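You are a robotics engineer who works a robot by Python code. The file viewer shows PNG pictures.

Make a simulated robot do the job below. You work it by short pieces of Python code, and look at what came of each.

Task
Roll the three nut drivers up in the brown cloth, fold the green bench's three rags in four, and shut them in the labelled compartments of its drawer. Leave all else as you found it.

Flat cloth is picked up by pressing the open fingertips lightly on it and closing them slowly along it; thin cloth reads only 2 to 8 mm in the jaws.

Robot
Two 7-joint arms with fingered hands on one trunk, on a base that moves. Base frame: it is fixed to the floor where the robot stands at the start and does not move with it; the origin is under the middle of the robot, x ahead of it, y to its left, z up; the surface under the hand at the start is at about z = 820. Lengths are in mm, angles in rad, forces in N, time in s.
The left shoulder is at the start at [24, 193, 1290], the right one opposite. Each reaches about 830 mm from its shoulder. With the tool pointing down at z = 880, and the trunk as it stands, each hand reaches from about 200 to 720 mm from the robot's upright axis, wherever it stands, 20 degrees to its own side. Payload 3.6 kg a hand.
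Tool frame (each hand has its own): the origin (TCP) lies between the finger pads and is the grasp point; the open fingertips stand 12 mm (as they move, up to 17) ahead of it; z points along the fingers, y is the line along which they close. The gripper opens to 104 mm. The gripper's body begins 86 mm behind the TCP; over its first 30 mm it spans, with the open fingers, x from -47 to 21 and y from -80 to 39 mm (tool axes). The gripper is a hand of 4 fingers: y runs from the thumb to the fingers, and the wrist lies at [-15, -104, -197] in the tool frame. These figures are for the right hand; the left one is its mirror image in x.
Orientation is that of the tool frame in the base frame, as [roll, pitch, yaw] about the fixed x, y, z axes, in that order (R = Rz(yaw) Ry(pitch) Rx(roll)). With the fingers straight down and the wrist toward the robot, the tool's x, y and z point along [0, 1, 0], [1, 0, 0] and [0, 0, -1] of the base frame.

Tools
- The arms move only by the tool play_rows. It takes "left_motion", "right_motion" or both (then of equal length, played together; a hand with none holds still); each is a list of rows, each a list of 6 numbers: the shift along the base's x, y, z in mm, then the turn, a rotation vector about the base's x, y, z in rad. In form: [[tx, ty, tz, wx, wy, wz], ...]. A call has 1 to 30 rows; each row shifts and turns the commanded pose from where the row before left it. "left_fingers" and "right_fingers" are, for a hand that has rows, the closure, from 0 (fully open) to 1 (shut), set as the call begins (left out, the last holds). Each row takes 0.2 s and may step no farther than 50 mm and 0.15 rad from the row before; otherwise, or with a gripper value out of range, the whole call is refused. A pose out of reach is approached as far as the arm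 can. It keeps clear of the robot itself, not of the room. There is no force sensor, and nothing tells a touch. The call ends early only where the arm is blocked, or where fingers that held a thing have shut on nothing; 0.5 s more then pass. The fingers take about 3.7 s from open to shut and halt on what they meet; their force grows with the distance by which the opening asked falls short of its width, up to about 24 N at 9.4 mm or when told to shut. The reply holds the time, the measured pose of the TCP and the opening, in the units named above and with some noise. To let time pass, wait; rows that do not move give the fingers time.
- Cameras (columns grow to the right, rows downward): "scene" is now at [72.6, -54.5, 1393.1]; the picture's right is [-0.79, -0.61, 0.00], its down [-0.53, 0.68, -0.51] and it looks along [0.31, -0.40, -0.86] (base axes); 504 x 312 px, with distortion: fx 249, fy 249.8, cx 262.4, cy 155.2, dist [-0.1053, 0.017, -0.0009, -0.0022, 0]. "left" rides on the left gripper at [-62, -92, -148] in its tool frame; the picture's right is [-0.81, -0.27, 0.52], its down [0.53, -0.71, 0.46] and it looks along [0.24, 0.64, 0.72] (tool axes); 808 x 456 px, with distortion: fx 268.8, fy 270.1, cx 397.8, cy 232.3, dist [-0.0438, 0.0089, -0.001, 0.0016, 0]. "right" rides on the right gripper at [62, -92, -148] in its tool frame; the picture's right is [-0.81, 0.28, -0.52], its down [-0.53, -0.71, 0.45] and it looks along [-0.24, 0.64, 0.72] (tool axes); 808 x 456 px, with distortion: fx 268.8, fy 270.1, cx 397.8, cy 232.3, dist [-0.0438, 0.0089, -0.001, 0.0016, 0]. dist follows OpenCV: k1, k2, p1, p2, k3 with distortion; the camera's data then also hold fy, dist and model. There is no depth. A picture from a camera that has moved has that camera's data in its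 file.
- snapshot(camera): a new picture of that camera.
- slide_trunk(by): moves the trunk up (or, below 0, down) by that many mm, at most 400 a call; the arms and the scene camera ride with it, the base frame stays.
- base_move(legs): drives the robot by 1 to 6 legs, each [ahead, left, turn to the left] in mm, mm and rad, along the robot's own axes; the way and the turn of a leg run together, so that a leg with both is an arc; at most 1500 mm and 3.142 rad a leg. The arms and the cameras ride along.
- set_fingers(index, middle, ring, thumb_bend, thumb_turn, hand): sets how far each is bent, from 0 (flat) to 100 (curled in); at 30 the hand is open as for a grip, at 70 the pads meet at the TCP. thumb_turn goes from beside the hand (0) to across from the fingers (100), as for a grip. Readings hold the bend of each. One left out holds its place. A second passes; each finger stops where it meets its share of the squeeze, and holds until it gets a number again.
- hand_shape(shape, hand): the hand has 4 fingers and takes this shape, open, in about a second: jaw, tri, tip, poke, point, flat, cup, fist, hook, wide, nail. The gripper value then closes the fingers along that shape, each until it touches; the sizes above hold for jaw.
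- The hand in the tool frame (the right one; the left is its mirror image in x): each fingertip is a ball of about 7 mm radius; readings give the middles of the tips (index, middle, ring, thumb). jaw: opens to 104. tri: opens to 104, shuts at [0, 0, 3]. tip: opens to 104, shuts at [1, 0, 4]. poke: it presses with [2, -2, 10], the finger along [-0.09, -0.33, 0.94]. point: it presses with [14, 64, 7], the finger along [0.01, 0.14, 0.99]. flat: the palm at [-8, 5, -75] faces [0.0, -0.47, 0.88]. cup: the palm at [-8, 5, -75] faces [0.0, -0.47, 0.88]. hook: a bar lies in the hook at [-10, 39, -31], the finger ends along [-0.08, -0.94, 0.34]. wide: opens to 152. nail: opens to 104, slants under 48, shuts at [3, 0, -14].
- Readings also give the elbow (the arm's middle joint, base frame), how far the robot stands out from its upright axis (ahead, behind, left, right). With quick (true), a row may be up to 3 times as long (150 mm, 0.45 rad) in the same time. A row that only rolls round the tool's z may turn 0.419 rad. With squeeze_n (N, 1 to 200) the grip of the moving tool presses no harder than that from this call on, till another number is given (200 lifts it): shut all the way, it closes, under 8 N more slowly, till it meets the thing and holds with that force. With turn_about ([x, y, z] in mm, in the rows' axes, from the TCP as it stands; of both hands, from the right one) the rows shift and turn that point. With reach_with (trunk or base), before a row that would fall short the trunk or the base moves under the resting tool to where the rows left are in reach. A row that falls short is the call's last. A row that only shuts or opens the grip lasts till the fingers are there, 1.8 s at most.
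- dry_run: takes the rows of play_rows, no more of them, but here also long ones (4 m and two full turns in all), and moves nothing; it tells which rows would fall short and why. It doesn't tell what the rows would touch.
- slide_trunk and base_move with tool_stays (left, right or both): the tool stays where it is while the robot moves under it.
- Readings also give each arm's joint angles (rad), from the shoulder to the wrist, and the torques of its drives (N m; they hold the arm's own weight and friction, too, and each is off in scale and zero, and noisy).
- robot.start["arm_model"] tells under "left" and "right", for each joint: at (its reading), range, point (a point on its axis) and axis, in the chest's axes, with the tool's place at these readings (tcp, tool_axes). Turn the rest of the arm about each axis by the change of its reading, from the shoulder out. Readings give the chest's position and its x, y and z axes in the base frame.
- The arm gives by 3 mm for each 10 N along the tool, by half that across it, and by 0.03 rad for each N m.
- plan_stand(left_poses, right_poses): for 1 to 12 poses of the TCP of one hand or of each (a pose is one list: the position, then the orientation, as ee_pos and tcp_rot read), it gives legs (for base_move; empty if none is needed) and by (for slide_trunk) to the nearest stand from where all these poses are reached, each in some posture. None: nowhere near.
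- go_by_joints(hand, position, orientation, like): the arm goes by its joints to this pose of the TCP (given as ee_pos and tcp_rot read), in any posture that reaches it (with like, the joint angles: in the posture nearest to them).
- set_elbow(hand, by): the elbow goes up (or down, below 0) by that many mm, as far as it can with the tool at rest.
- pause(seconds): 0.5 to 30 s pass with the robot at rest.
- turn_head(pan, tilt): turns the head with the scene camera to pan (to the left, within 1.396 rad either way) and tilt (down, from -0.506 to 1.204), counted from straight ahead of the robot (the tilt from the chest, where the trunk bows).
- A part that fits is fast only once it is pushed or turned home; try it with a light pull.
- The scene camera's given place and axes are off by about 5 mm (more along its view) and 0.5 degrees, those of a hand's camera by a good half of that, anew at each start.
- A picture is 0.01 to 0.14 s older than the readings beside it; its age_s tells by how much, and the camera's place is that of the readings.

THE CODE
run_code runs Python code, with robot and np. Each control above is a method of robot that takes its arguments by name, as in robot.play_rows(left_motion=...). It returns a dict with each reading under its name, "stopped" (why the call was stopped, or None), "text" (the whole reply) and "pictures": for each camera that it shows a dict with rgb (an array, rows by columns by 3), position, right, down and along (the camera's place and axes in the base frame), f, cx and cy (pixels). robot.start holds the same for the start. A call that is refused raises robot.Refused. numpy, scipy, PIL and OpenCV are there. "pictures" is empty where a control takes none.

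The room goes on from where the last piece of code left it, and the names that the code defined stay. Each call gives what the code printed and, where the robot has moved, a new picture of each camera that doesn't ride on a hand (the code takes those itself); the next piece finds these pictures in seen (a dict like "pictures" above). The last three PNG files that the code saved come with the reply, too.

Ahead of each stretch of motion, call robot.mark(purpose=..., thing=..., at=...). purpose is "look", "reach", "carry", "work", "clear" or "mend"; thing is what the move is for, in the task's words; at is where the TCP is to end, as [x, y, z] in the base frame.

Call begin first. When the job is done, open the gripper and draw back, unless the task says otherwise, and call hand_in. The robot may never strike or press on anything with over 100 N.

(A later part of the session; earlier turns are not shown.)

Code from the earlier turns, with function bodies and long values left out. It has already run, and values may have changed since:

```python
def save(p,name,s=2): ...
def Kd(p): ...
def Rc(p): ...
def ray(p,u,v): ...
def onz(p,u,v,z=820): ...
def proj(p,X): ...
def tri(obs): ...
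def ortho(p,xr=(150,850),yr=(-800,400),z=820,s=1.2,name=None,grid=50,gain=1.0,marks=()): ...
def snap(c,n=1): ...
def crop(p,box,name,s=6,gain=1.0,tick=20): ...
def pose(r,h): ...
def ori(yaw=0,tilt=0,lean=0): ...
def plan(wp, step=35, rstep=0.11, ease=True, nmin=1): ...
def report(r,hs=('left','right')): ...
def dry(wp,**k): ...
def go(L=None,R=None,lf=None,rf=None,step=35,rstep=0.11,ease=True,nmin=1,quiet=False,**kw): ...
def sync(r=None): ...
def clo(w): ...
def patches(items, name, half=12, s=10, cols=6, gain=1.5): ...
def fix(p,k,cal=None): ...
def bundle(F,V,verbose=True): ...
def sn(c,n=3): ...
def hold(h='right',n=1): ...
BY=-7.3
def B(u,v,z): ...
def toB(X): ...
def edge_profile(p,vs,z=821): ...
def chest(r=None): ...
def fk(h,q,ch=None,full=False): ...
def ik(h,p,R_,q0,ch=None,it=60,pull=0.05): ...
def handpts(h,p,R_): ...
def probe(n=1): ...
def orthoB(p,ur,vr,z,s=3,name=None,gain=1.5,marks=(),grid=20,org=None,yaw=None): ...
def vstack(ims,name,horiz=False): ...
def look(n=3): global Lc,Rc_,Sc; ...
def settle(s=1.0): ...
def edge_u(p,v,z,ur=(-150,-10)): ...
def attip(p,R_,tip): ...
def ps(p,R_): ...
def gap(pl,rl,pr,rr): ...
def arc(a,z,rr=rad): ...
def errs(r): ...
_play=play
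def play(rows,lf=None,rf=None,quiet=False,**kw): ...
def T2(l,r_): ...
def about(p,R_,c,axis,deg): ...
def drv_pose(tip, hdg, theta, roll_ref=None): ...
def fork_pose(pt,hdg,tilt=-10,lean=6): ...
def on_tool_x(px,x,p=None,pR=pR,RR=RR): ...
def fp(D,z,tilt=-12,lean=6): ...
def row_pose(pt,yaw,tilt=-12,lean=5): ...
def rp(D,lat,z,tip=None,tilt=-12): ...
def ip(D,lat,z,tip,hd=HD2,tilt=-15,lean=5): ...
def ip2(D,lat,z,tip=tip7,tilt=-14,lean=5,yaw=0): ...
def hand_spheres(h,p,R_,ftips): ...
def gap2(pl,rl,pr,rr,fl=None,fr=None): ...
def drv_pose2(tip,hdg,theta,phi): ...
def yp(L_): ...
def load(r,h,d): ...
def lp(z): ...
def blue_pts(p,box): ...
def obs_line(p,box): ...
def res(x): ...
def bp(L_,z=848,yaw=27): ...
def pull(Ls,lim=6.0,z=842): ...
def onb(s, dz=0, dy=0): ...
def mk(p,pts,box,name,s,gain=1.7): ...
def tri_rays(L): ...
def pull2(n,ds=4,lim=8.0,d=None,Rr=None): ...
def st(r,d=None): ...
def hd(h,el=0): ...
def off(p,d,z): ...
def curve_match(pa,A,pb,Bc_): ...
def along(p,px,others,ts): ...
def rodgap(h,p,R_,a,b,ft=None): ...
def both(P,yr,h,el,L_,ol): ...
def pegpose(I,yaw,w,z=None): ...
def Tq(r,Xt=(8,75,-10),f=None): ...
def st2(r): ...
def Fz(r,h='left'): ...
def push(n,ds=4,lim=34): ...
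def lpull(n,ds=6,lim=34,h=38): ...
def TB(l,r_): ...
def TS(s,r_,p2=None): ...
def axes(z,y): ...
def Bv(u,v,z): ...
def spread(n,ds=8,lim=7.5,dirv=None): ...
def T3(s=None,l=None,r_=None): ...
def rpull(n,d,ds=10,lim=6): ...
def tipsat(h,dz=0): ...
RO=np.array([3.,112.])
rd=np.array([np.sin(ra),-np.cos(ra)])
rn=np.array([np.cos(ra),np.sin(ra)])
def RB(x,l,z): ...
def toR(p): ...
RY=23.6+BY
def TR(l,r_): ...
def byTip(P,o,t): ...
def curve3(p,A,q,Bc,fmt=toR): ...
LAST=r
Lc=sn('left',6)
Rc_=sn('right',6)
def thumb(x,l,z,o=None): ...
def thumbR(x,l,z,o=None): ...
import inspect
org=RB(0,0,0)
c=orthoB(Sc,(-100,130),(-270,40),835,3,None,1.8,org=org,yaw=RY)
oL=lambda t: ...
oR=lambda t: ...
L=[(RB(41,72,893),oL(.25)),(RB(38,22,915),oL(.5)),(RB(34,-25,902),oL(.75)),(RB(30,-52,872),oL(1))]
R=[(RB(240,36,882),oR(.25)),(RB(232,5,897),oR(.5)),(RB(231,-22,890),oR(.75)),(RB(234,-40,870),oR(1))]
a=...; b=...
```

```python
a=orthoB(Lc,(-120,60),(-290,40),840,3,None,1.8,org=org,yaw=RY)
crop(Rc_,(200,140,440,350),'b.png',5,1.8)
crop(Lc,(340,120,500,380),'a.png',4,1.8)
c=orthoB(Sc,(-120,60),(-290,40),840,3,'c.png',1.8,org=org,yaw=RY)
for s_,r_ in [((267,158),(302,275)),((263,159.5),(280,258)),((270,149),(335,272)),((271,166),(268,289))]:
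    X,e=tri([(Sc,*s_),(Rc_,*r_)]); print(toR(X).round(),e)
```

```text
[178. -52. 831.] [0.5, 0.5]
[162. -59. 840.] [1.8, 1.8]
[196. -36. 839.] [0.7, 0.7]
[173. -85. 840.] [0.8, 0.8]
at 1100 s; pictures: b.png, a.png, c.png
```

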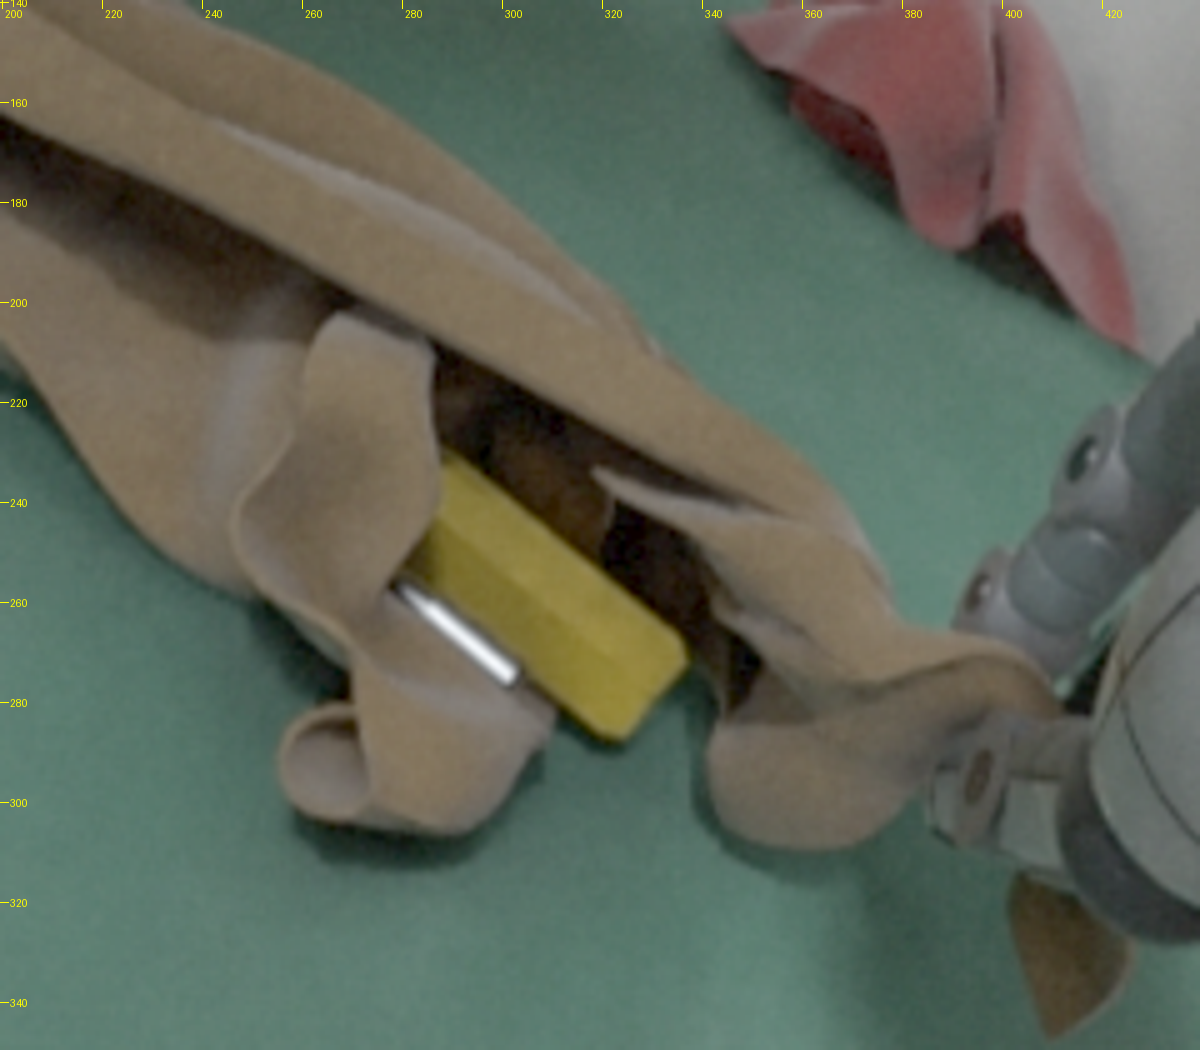

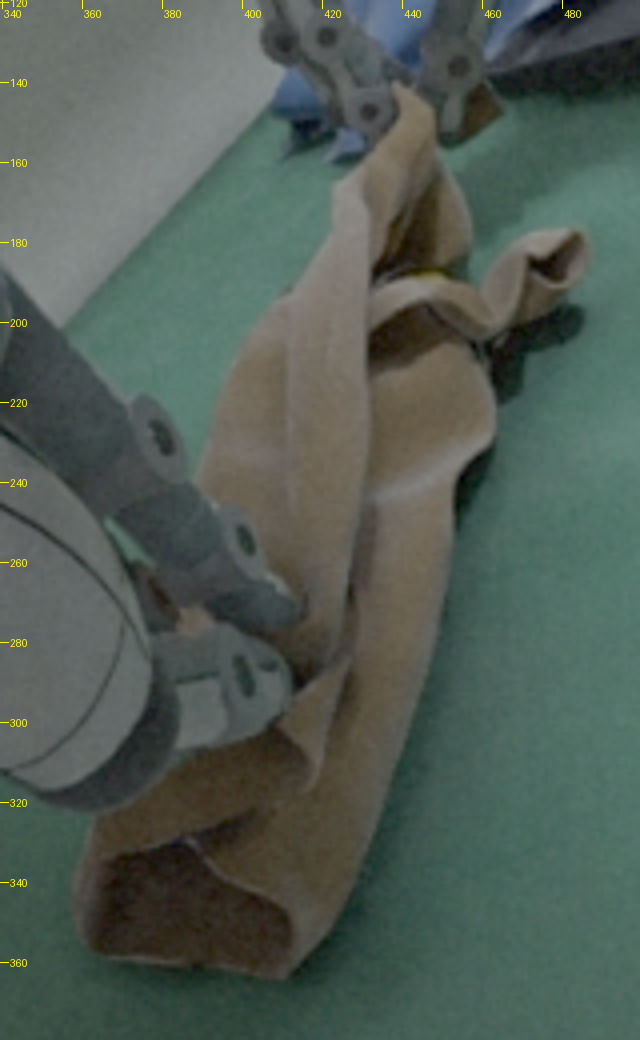

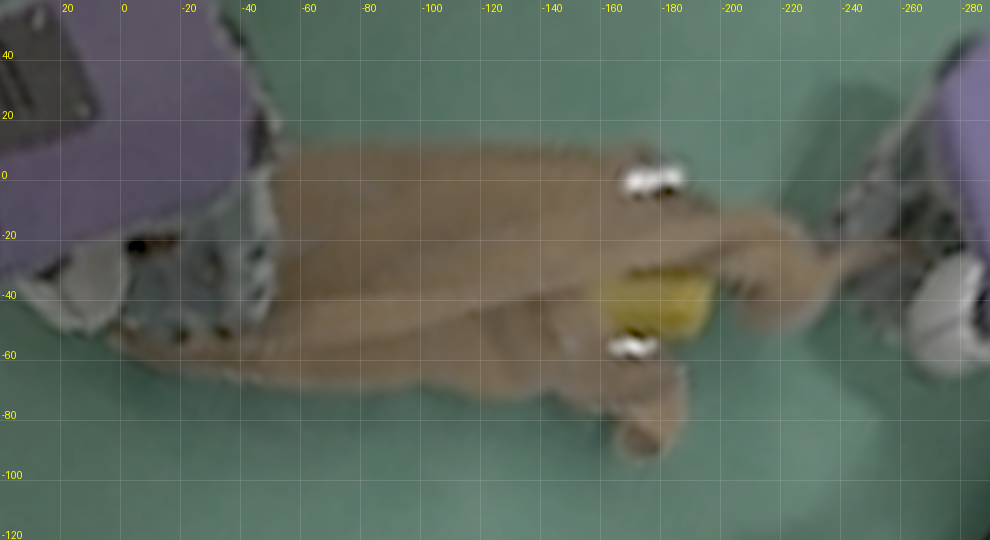

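```python
L=[(RB(29,-72,866),oL(1)),(RB(28,-88,848),oL(1))]
R=[(RB(229,-70,868),oR(1)),(RB(222,-96,850),oR(1))]
d=dry({'left':L,'right':R},step=14)
if 'every row' in d['text']:
    robot.mark(purpose='work',thing='brown cloth: roll the far flap over the nut drivers',at=list(map(float,L[-1][0])))
    r=go(L=L,R=R,step=14)
    look(3)
    crop(Lc,(300,100,560,400),'l.png',4,1.8); crop(Rc_,(60,40,460,360),'r.png',4,1.8); crop(Sc,(150,80,330,220),'s.png',7,1.5)
```

```text
dry 6 every row is in reach
left fingertips at the last pose, as now bent (base frame): [[426.0, 36.0, 845.0], [434.0, 56.0, 846.0], [448.0, 66.0, 848.0], [424.0, 49.0, 844.0]]
right fingertips at the last pose, as now bent (base frame): [[476.0, -135.0, 848.0], [485.0, -152.0, 847.0], [487.0, -167.0, 851.0], [469.0, -147.0, 846.0]]
left pos [427.8  46.2 847.7] err [-0.7 -0.3 -0.3] rerr [-0.1 -0.1  0.1] w 0.0 bend [69.0, 73.0, 72.0, 69.0, 100.0] elbow [282.0, 403.0, 1174.0]
right pos [ 475.1 -142.5  850.2] err [-0.2 -0.6  0.2] rerr [-0.2 -0.   0.2] w 0.0 bend [70.0, 71.0, 72.0, 67.0, 100.0] elbow [86.0, -382.0, 1039.0]
["left joints allow a turn about the tool's z of: [4.887, -2.618]", "right joints allow a turn about the tool's z of: [0.698, -0.524]"]
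at 1104 s; pictures: scene, l.png, r.png, s.png
```

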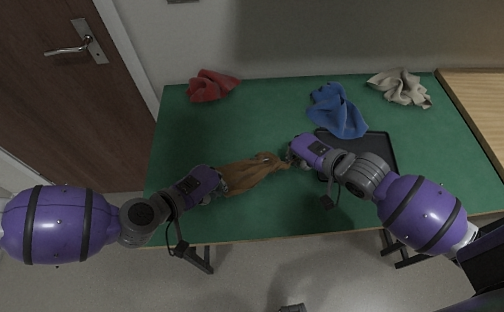

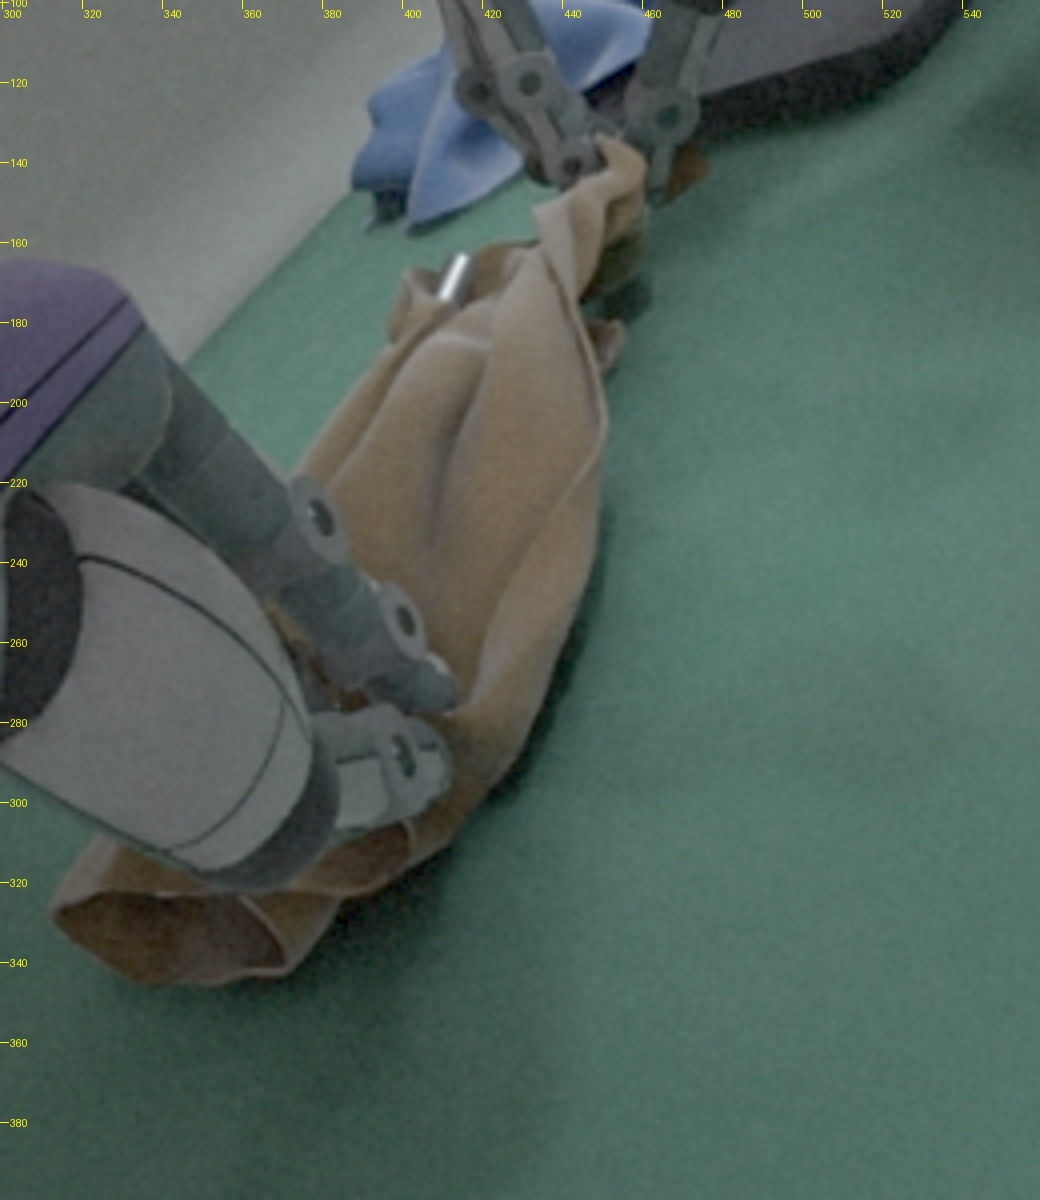

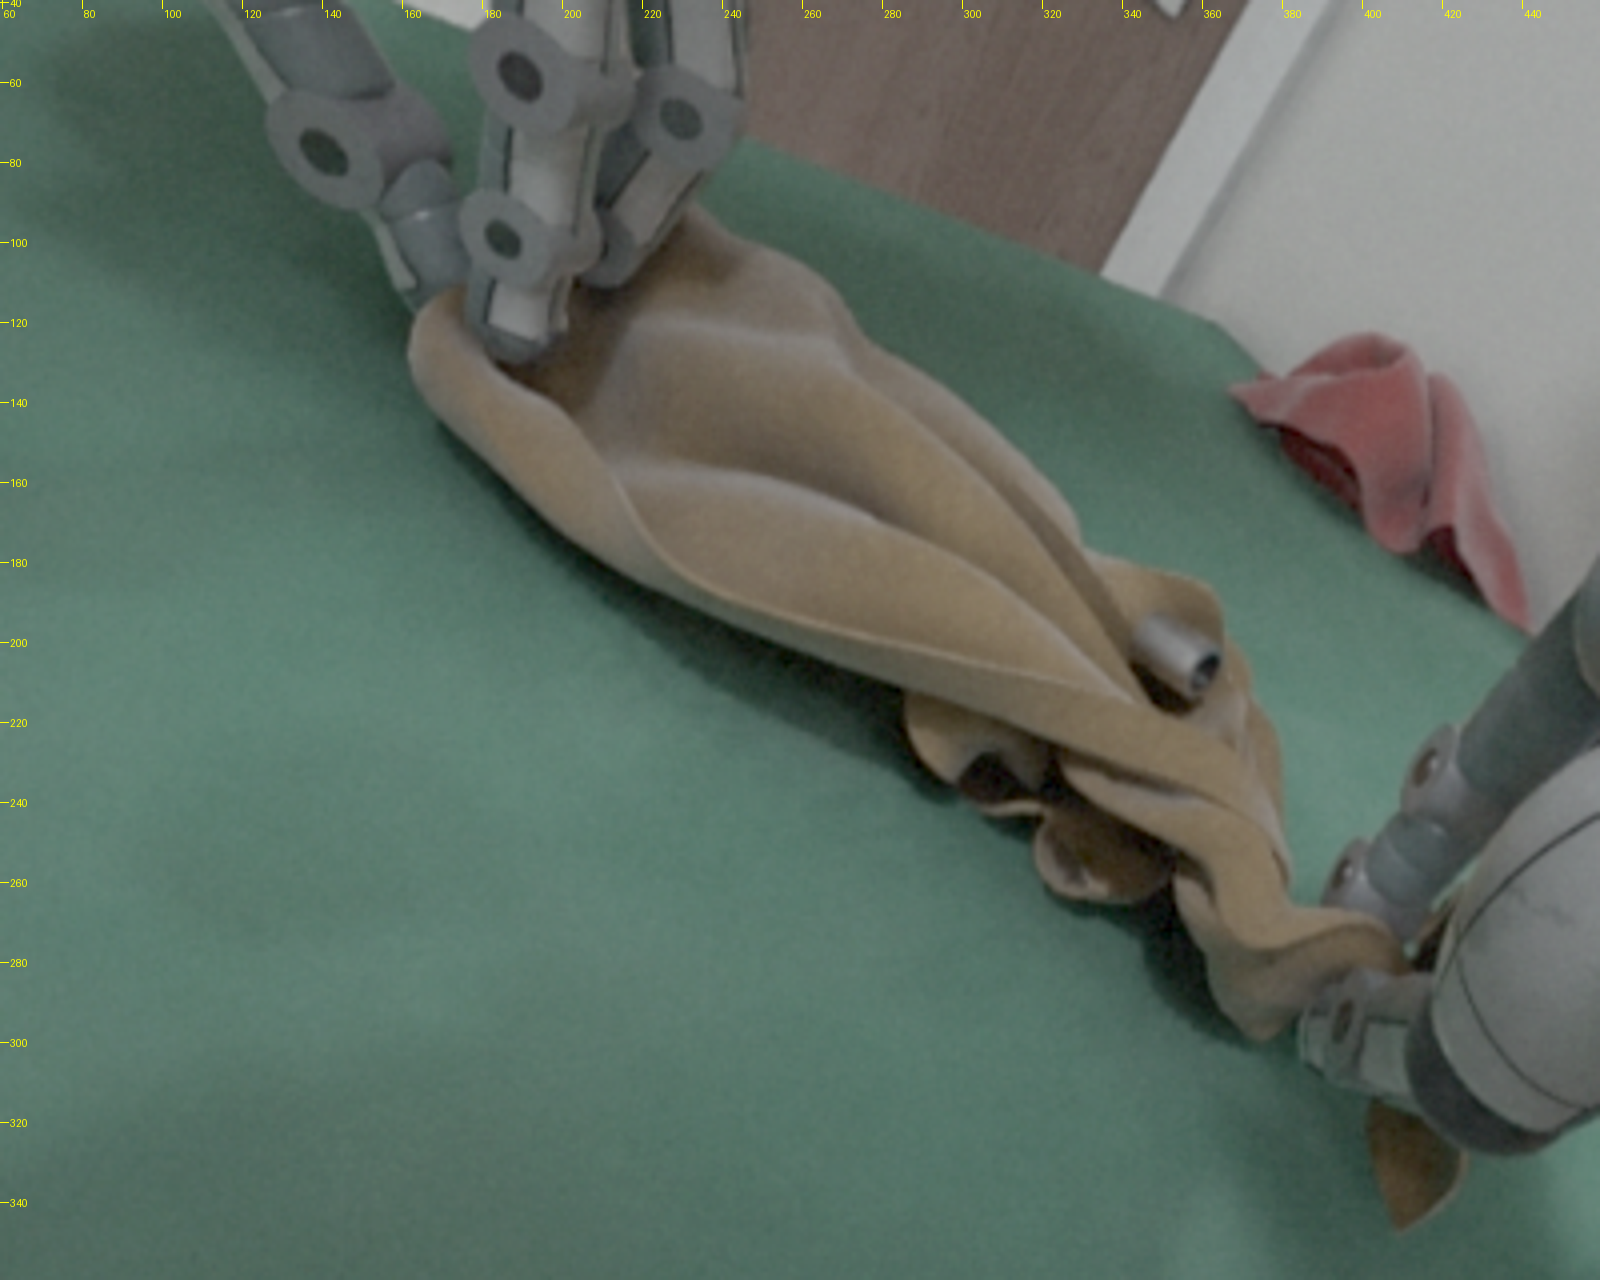

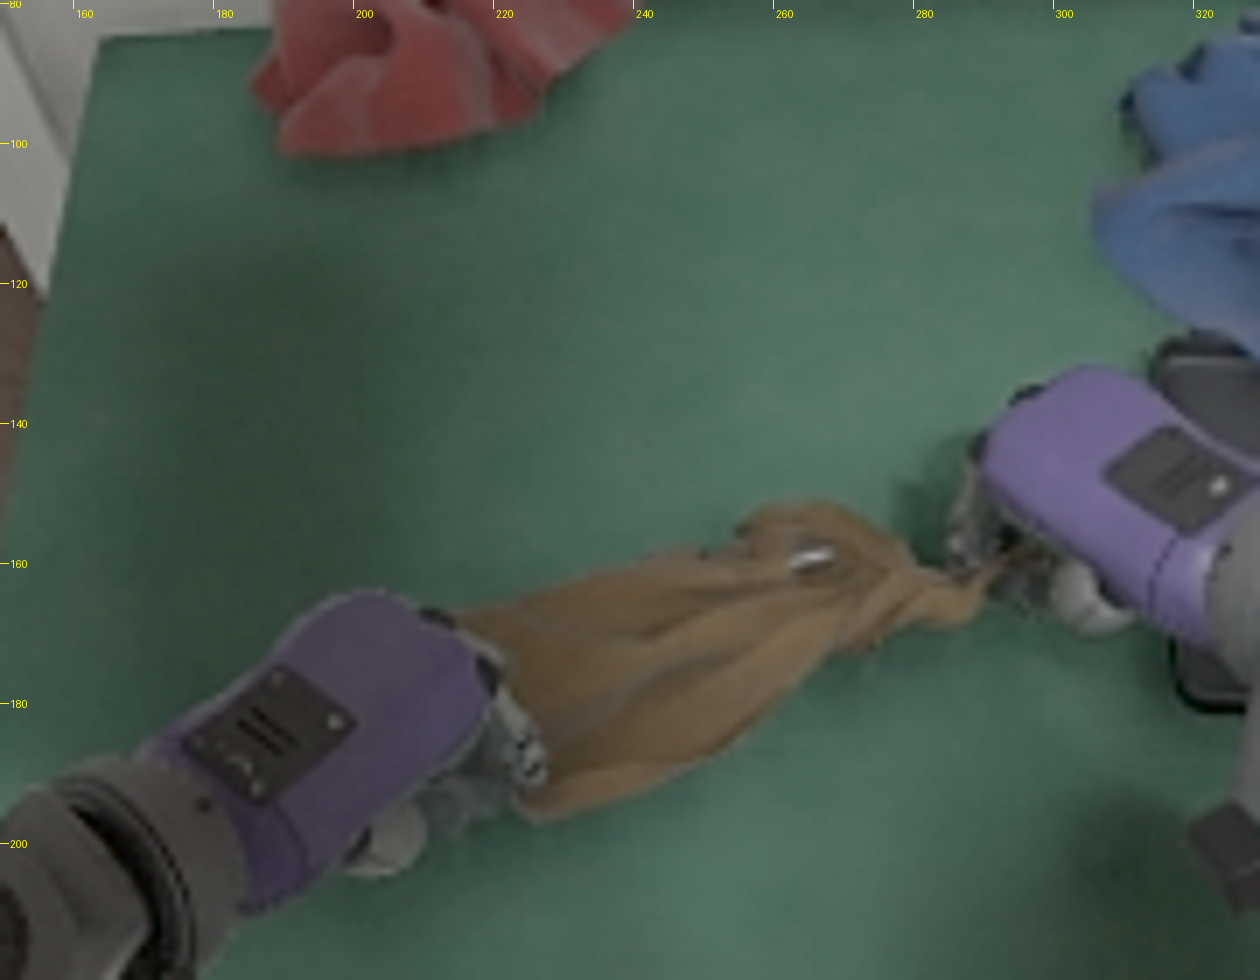

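```python
print('socket',TR((415,164),(360,206)),TR((411,174),(346,199)))
a=orthoB(Lc,(-160,20),(-270,40),840,3,'a.png',1.8,org=org,yaw=RY)
b=orthoB(Rc_,(-160,20),(-270,40),840,3,'b.png',1.8,org=org,yaw=RY)
c=orthoB(Sc,(-160,20),(-270,40),840,3,'c.png',1.8,org=org,yaw=RY)
print([toR(t).round() for t in tipsat('left')],[toR(t).round() for t in tipsat('right')])
```

```text
socket (array([167.8, -77. , 868.1]), array([0.8, 0.8])) (array([156.2, -73.5, 864.2]), array([1.3, 1.3]))
[array([ 37., -92., 845.]), array([ 20., -79., 846.]), array([ 16., -63., 848.]), array([ 24., -91., 843.])] [array([215., -93., 848.]), array([233., -90., 846.]), array([250., -91., 849.]), array([ 224., -103.,  845.])]
at 1104 s; pictures: a.png, b.png, c.png
```

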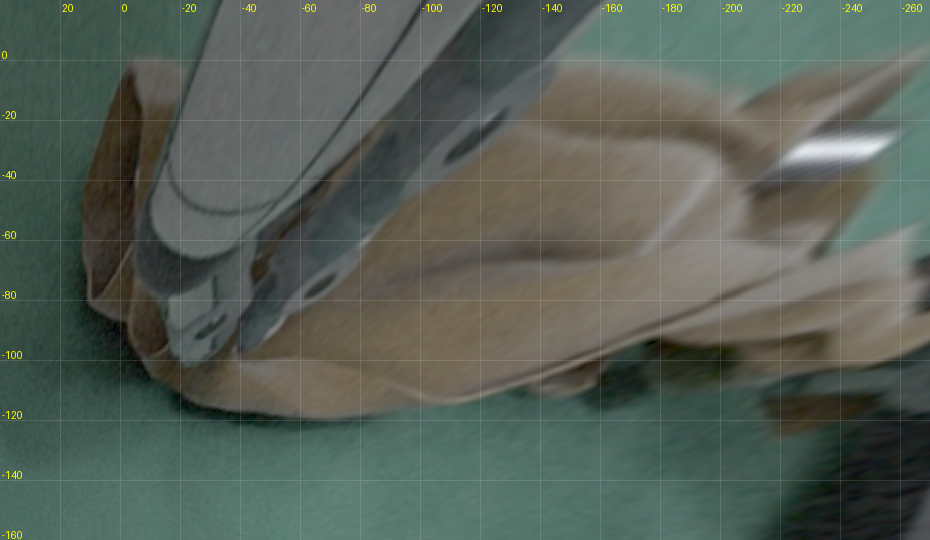

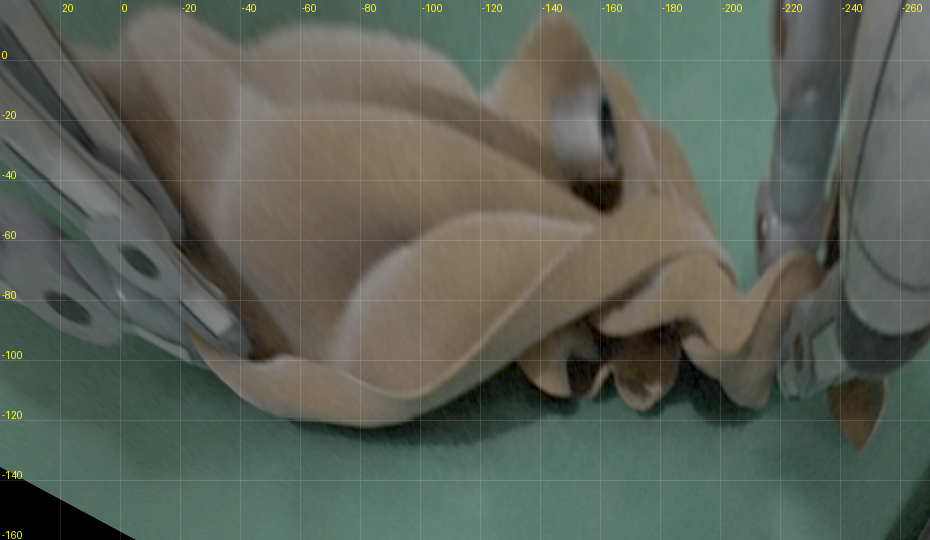

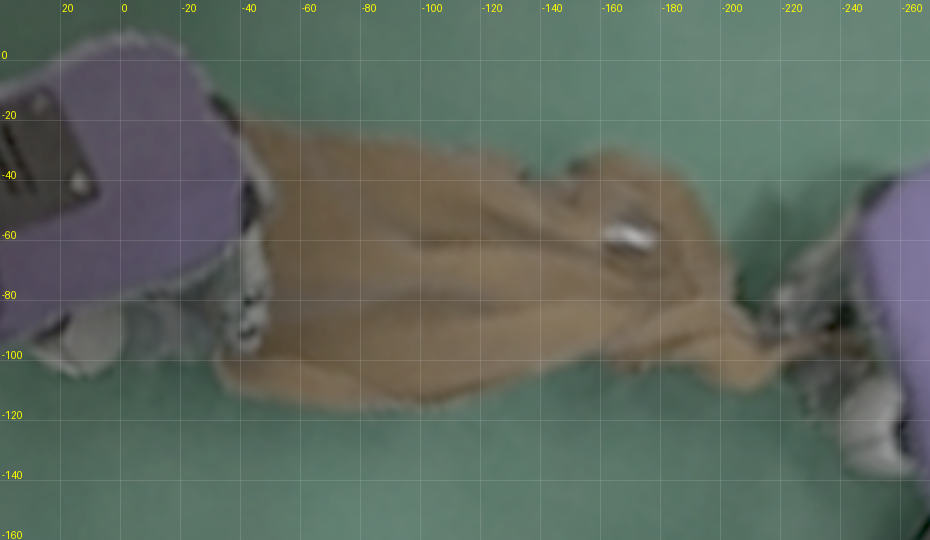

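```python
L=[(RB(29,-104,840),oL(1))]; R=[(RB(214,-120,839),oR(1))]
robot.mark(purpose='work',thing='brown cloth: lay the end of the roll down',at=list(map(float,L[-1][0])))
r=go(L=L,R=R,step=12)
robot.mark(purpose='clear',thing='brown cloth',at=list(map(float,RB(10,-130,905))))
r=play(hold(['left','right'],1),lf=clo(34),rf=clo(40))
L=[(RB(25,-108,862),oL(1)),(RB(10,-130,905),oL(1))]; R=[(RB(218,-122,862),oR(1)),(RB(235,-135,905),oR(1))]
r=go(L=L,R=R,step=[12,22])
look(3)
crop(Lc,(300,100,600,400),'l.png',4,1.8); crop(Rc_,(100,60,500,400),'r.png',4,1.8); crop(Sc,(170,110,330,230),'s.png',7,1.5)
```

```text
left pos [412.5  41.2 839.6] err [-0.9  0.1 -0.4] rerr [-0.2 -0.1  0.1] w 0.0 bend [69.0, 73.0, 72.0, 69.0, 100.0] elbow [279.0, 401.0, 1164.0]
right pos [ 449.3 -141.8  840.1] err [-0.7 -0.8  1.1] rerr [-0.2 -0.1  0.2] w 0.0 bend [70.0, 71.0, 72.0, 67.0, 100.0] elbow [62.0, -381.0, 1038.0]
["left joints allow a turn about the tool's z of: [4.887, -2.618]", "right joints allow a turn about the tool's z of: [0.698, -0.524]"]
left pos [413.3  40.9 840.5] err [-0.1 -0.2  0.5] rerr [-0.2 -0.1  0.1] w 35.3 bend [57.0, 57.0, 57.0, 56.0, 100.0] elbow [279.0, 401.0, 1165.0]
right pos [ 451.3 -141.   841.4] err [ 1.3 -0.   2.4] rerr [-0.1 -0.1  0.3] w 40.9 bend [55.0, 55.0, 55.0, 55.0, 100.0] elbow [63.0, -381.0, 1038.0]
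["left joints allow a turn about the tool's z of: [4.887, -2.618]", "right joints allow a turn about the tool's z of: [0.698, -0.524]"]
left pos [382.2  52.2 904.1] err [-0.9  0.2 -0.9] rerr [-0.1 -0.1  0.2] w 34.7 bend [57.0, 57.0, 57.0, 57.0, 100.0] elbow [261.0, 433.0, 1200.0]
right pos [ 441.4 -165.8  905.7] err [-0.1 -0.5  0.7] rerr [-0.1  0.   0.2] w 41.7 bend [55.0, 55.0, 55.0, 54.0, 100.0] elbow [58.0, -419.0, 1072.0]
["left joints allow a turn about the tool's z of: [5.061, -1.745]", "right joints allow a turn about the tool's z of: [1.047, -0.524]"]
at 1108 s; pictures: scene, l.png, r.png, s.png
```

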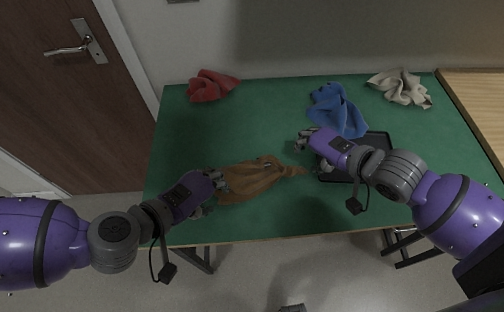

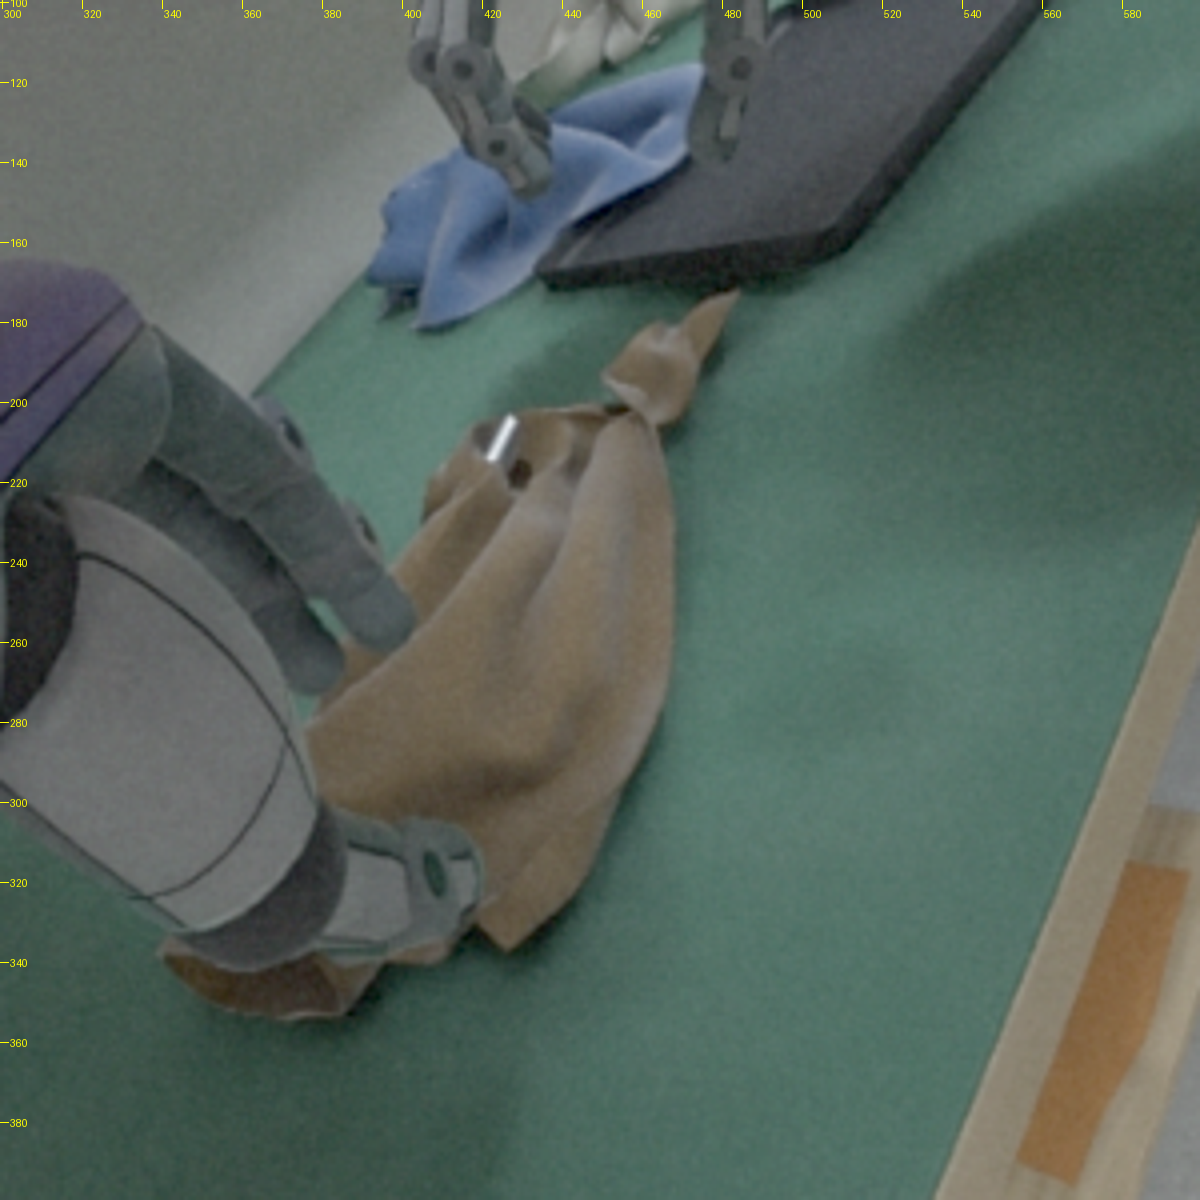

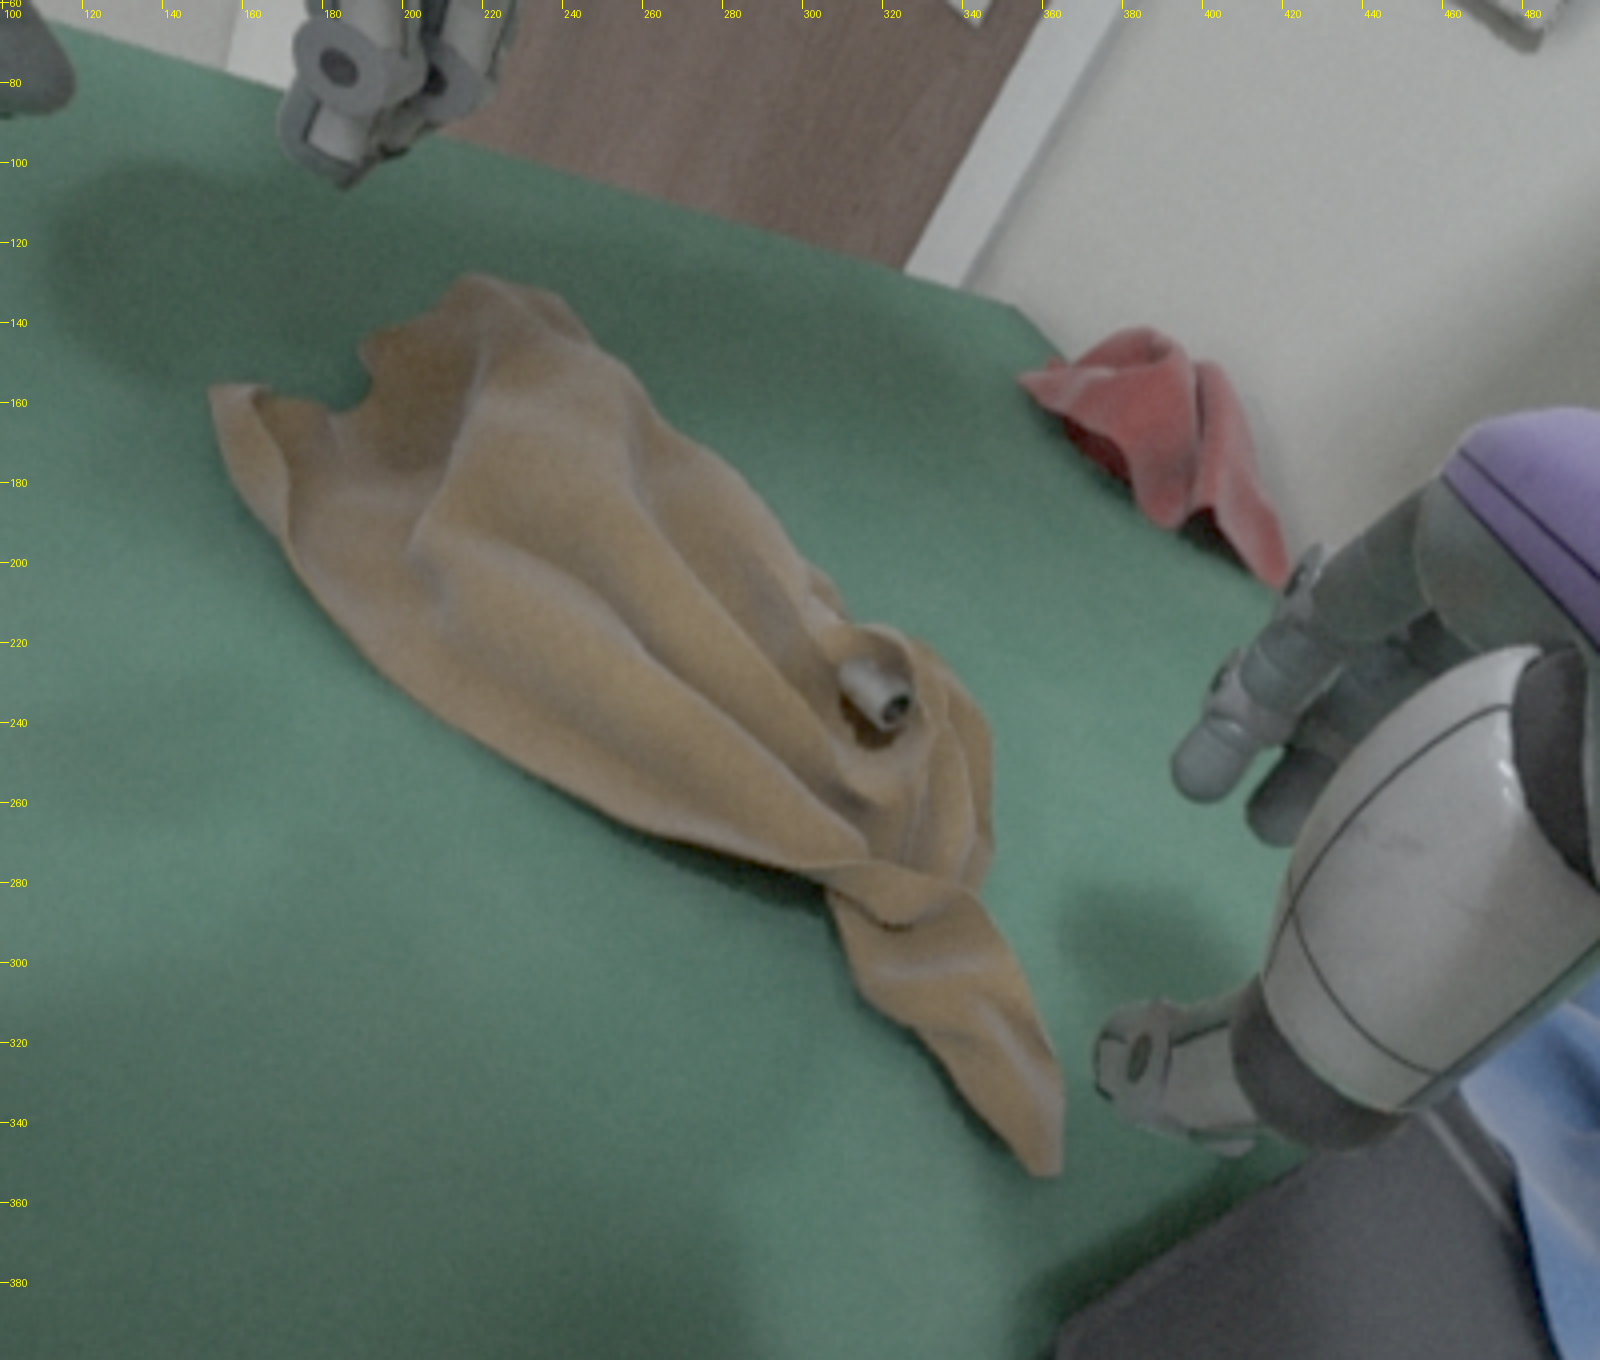

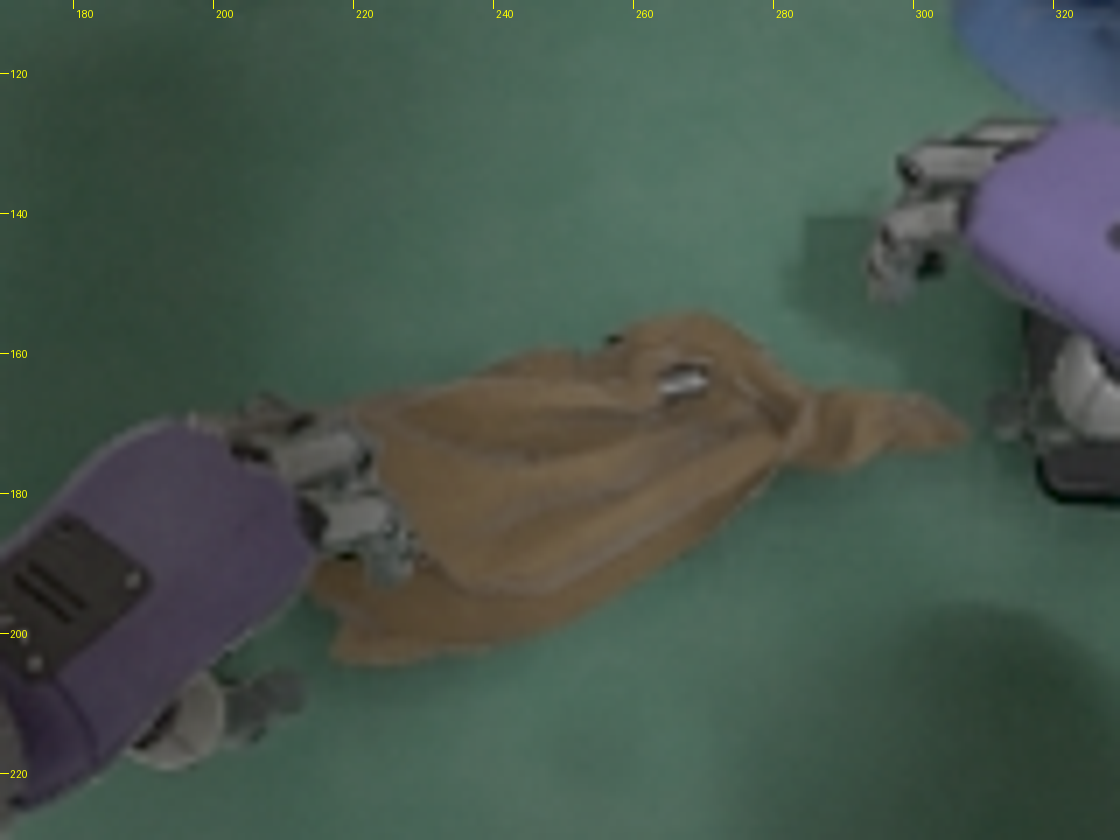

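```python
crop(Lc,(0,0,808,456),'l.png',2,1.8,40); crop(Rc_,(0,0,808,456),'r.png',2,1.8,40); crop(Sc,(0,0,504,312),'s.png',3,1.5,40)
print({k:v for k,v in LAST.items() if k not in('pictures','text')})
```

```text
{'stopped': None, 'clock': 1107.8, 'left_ee_pos': [382.2, 52.2, 904.1], 'left_tcp_rot': [2.756, 0.0, 0.749], 'left_gripper_width': 34.7, 'left_shape': 'jaw', 'left_bend': [57.0, 57.0, 57.0, 57.0, 100.0], 'left_fingertips': [[-6.7, 24.6, 3.6], [10.6, 23.6, 4.0], [28.3, 23.2, 0.2], [0.1, -25.4, 3.2]], 'left_joint angles': [1.438, 0.955, -2.175, 2.258, -0.548, -0.667, 1.684], 'left_joint torques': [9.23, 0.2, 5.49, 4.18, -0.21, -0.05, -0.14], 'left_elbow': [261.0, 433.0, 1200.0], 'right_ee_pos': [441.4, -165.8, 905.7], 'right_tcp_rot': [2.759, 0.002, 2.057], 'right_gripper_width': 41.7, 'right_shape': 'jaw', 'right_bend': [55.0, 55.0, 55.0, 54.0, 100.0], 'right_fingertips': [[5.7, 26.9, 4.2], [-10.3, 27.4, 2.2], [-28.5, 27.1, -0.4], [0.3, -27.8, 2.9]], 'right_joint angles': [0.0, 0.843, -0.33, 2.185, 0.393, -0.567, 0.309], 'right_joint torques': [3.31, 8.04, 3.48, 5.22, -0.12, 0.97, -0.03], 'right_elbow': [58.0, -419.0, 1072.0], "left joints allow a turn about the tool's z of": [5.061, -1.745], "right joints allow a turn about the tool's z of": [1.047, -0.524], 'trunk travel left (down, up)': [-509.0, 27.0], 'robot x, y, heading': [55.7, -4.3, -0.001], 'stands out': [440.0, 260.0, 510.0, 500.0], 'chest position': [61.2, 0.0, 1291.9], 'chest axes': [[0.9728, -0.0001, -0.2317], [0.0001, 1.0, 0.0], [0.2317, 0.0, 0.9728]], 'head pan, tilt': [-0.201, 1.0]}
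at 1108 s; pictures: l.png, r.png, s.png
```

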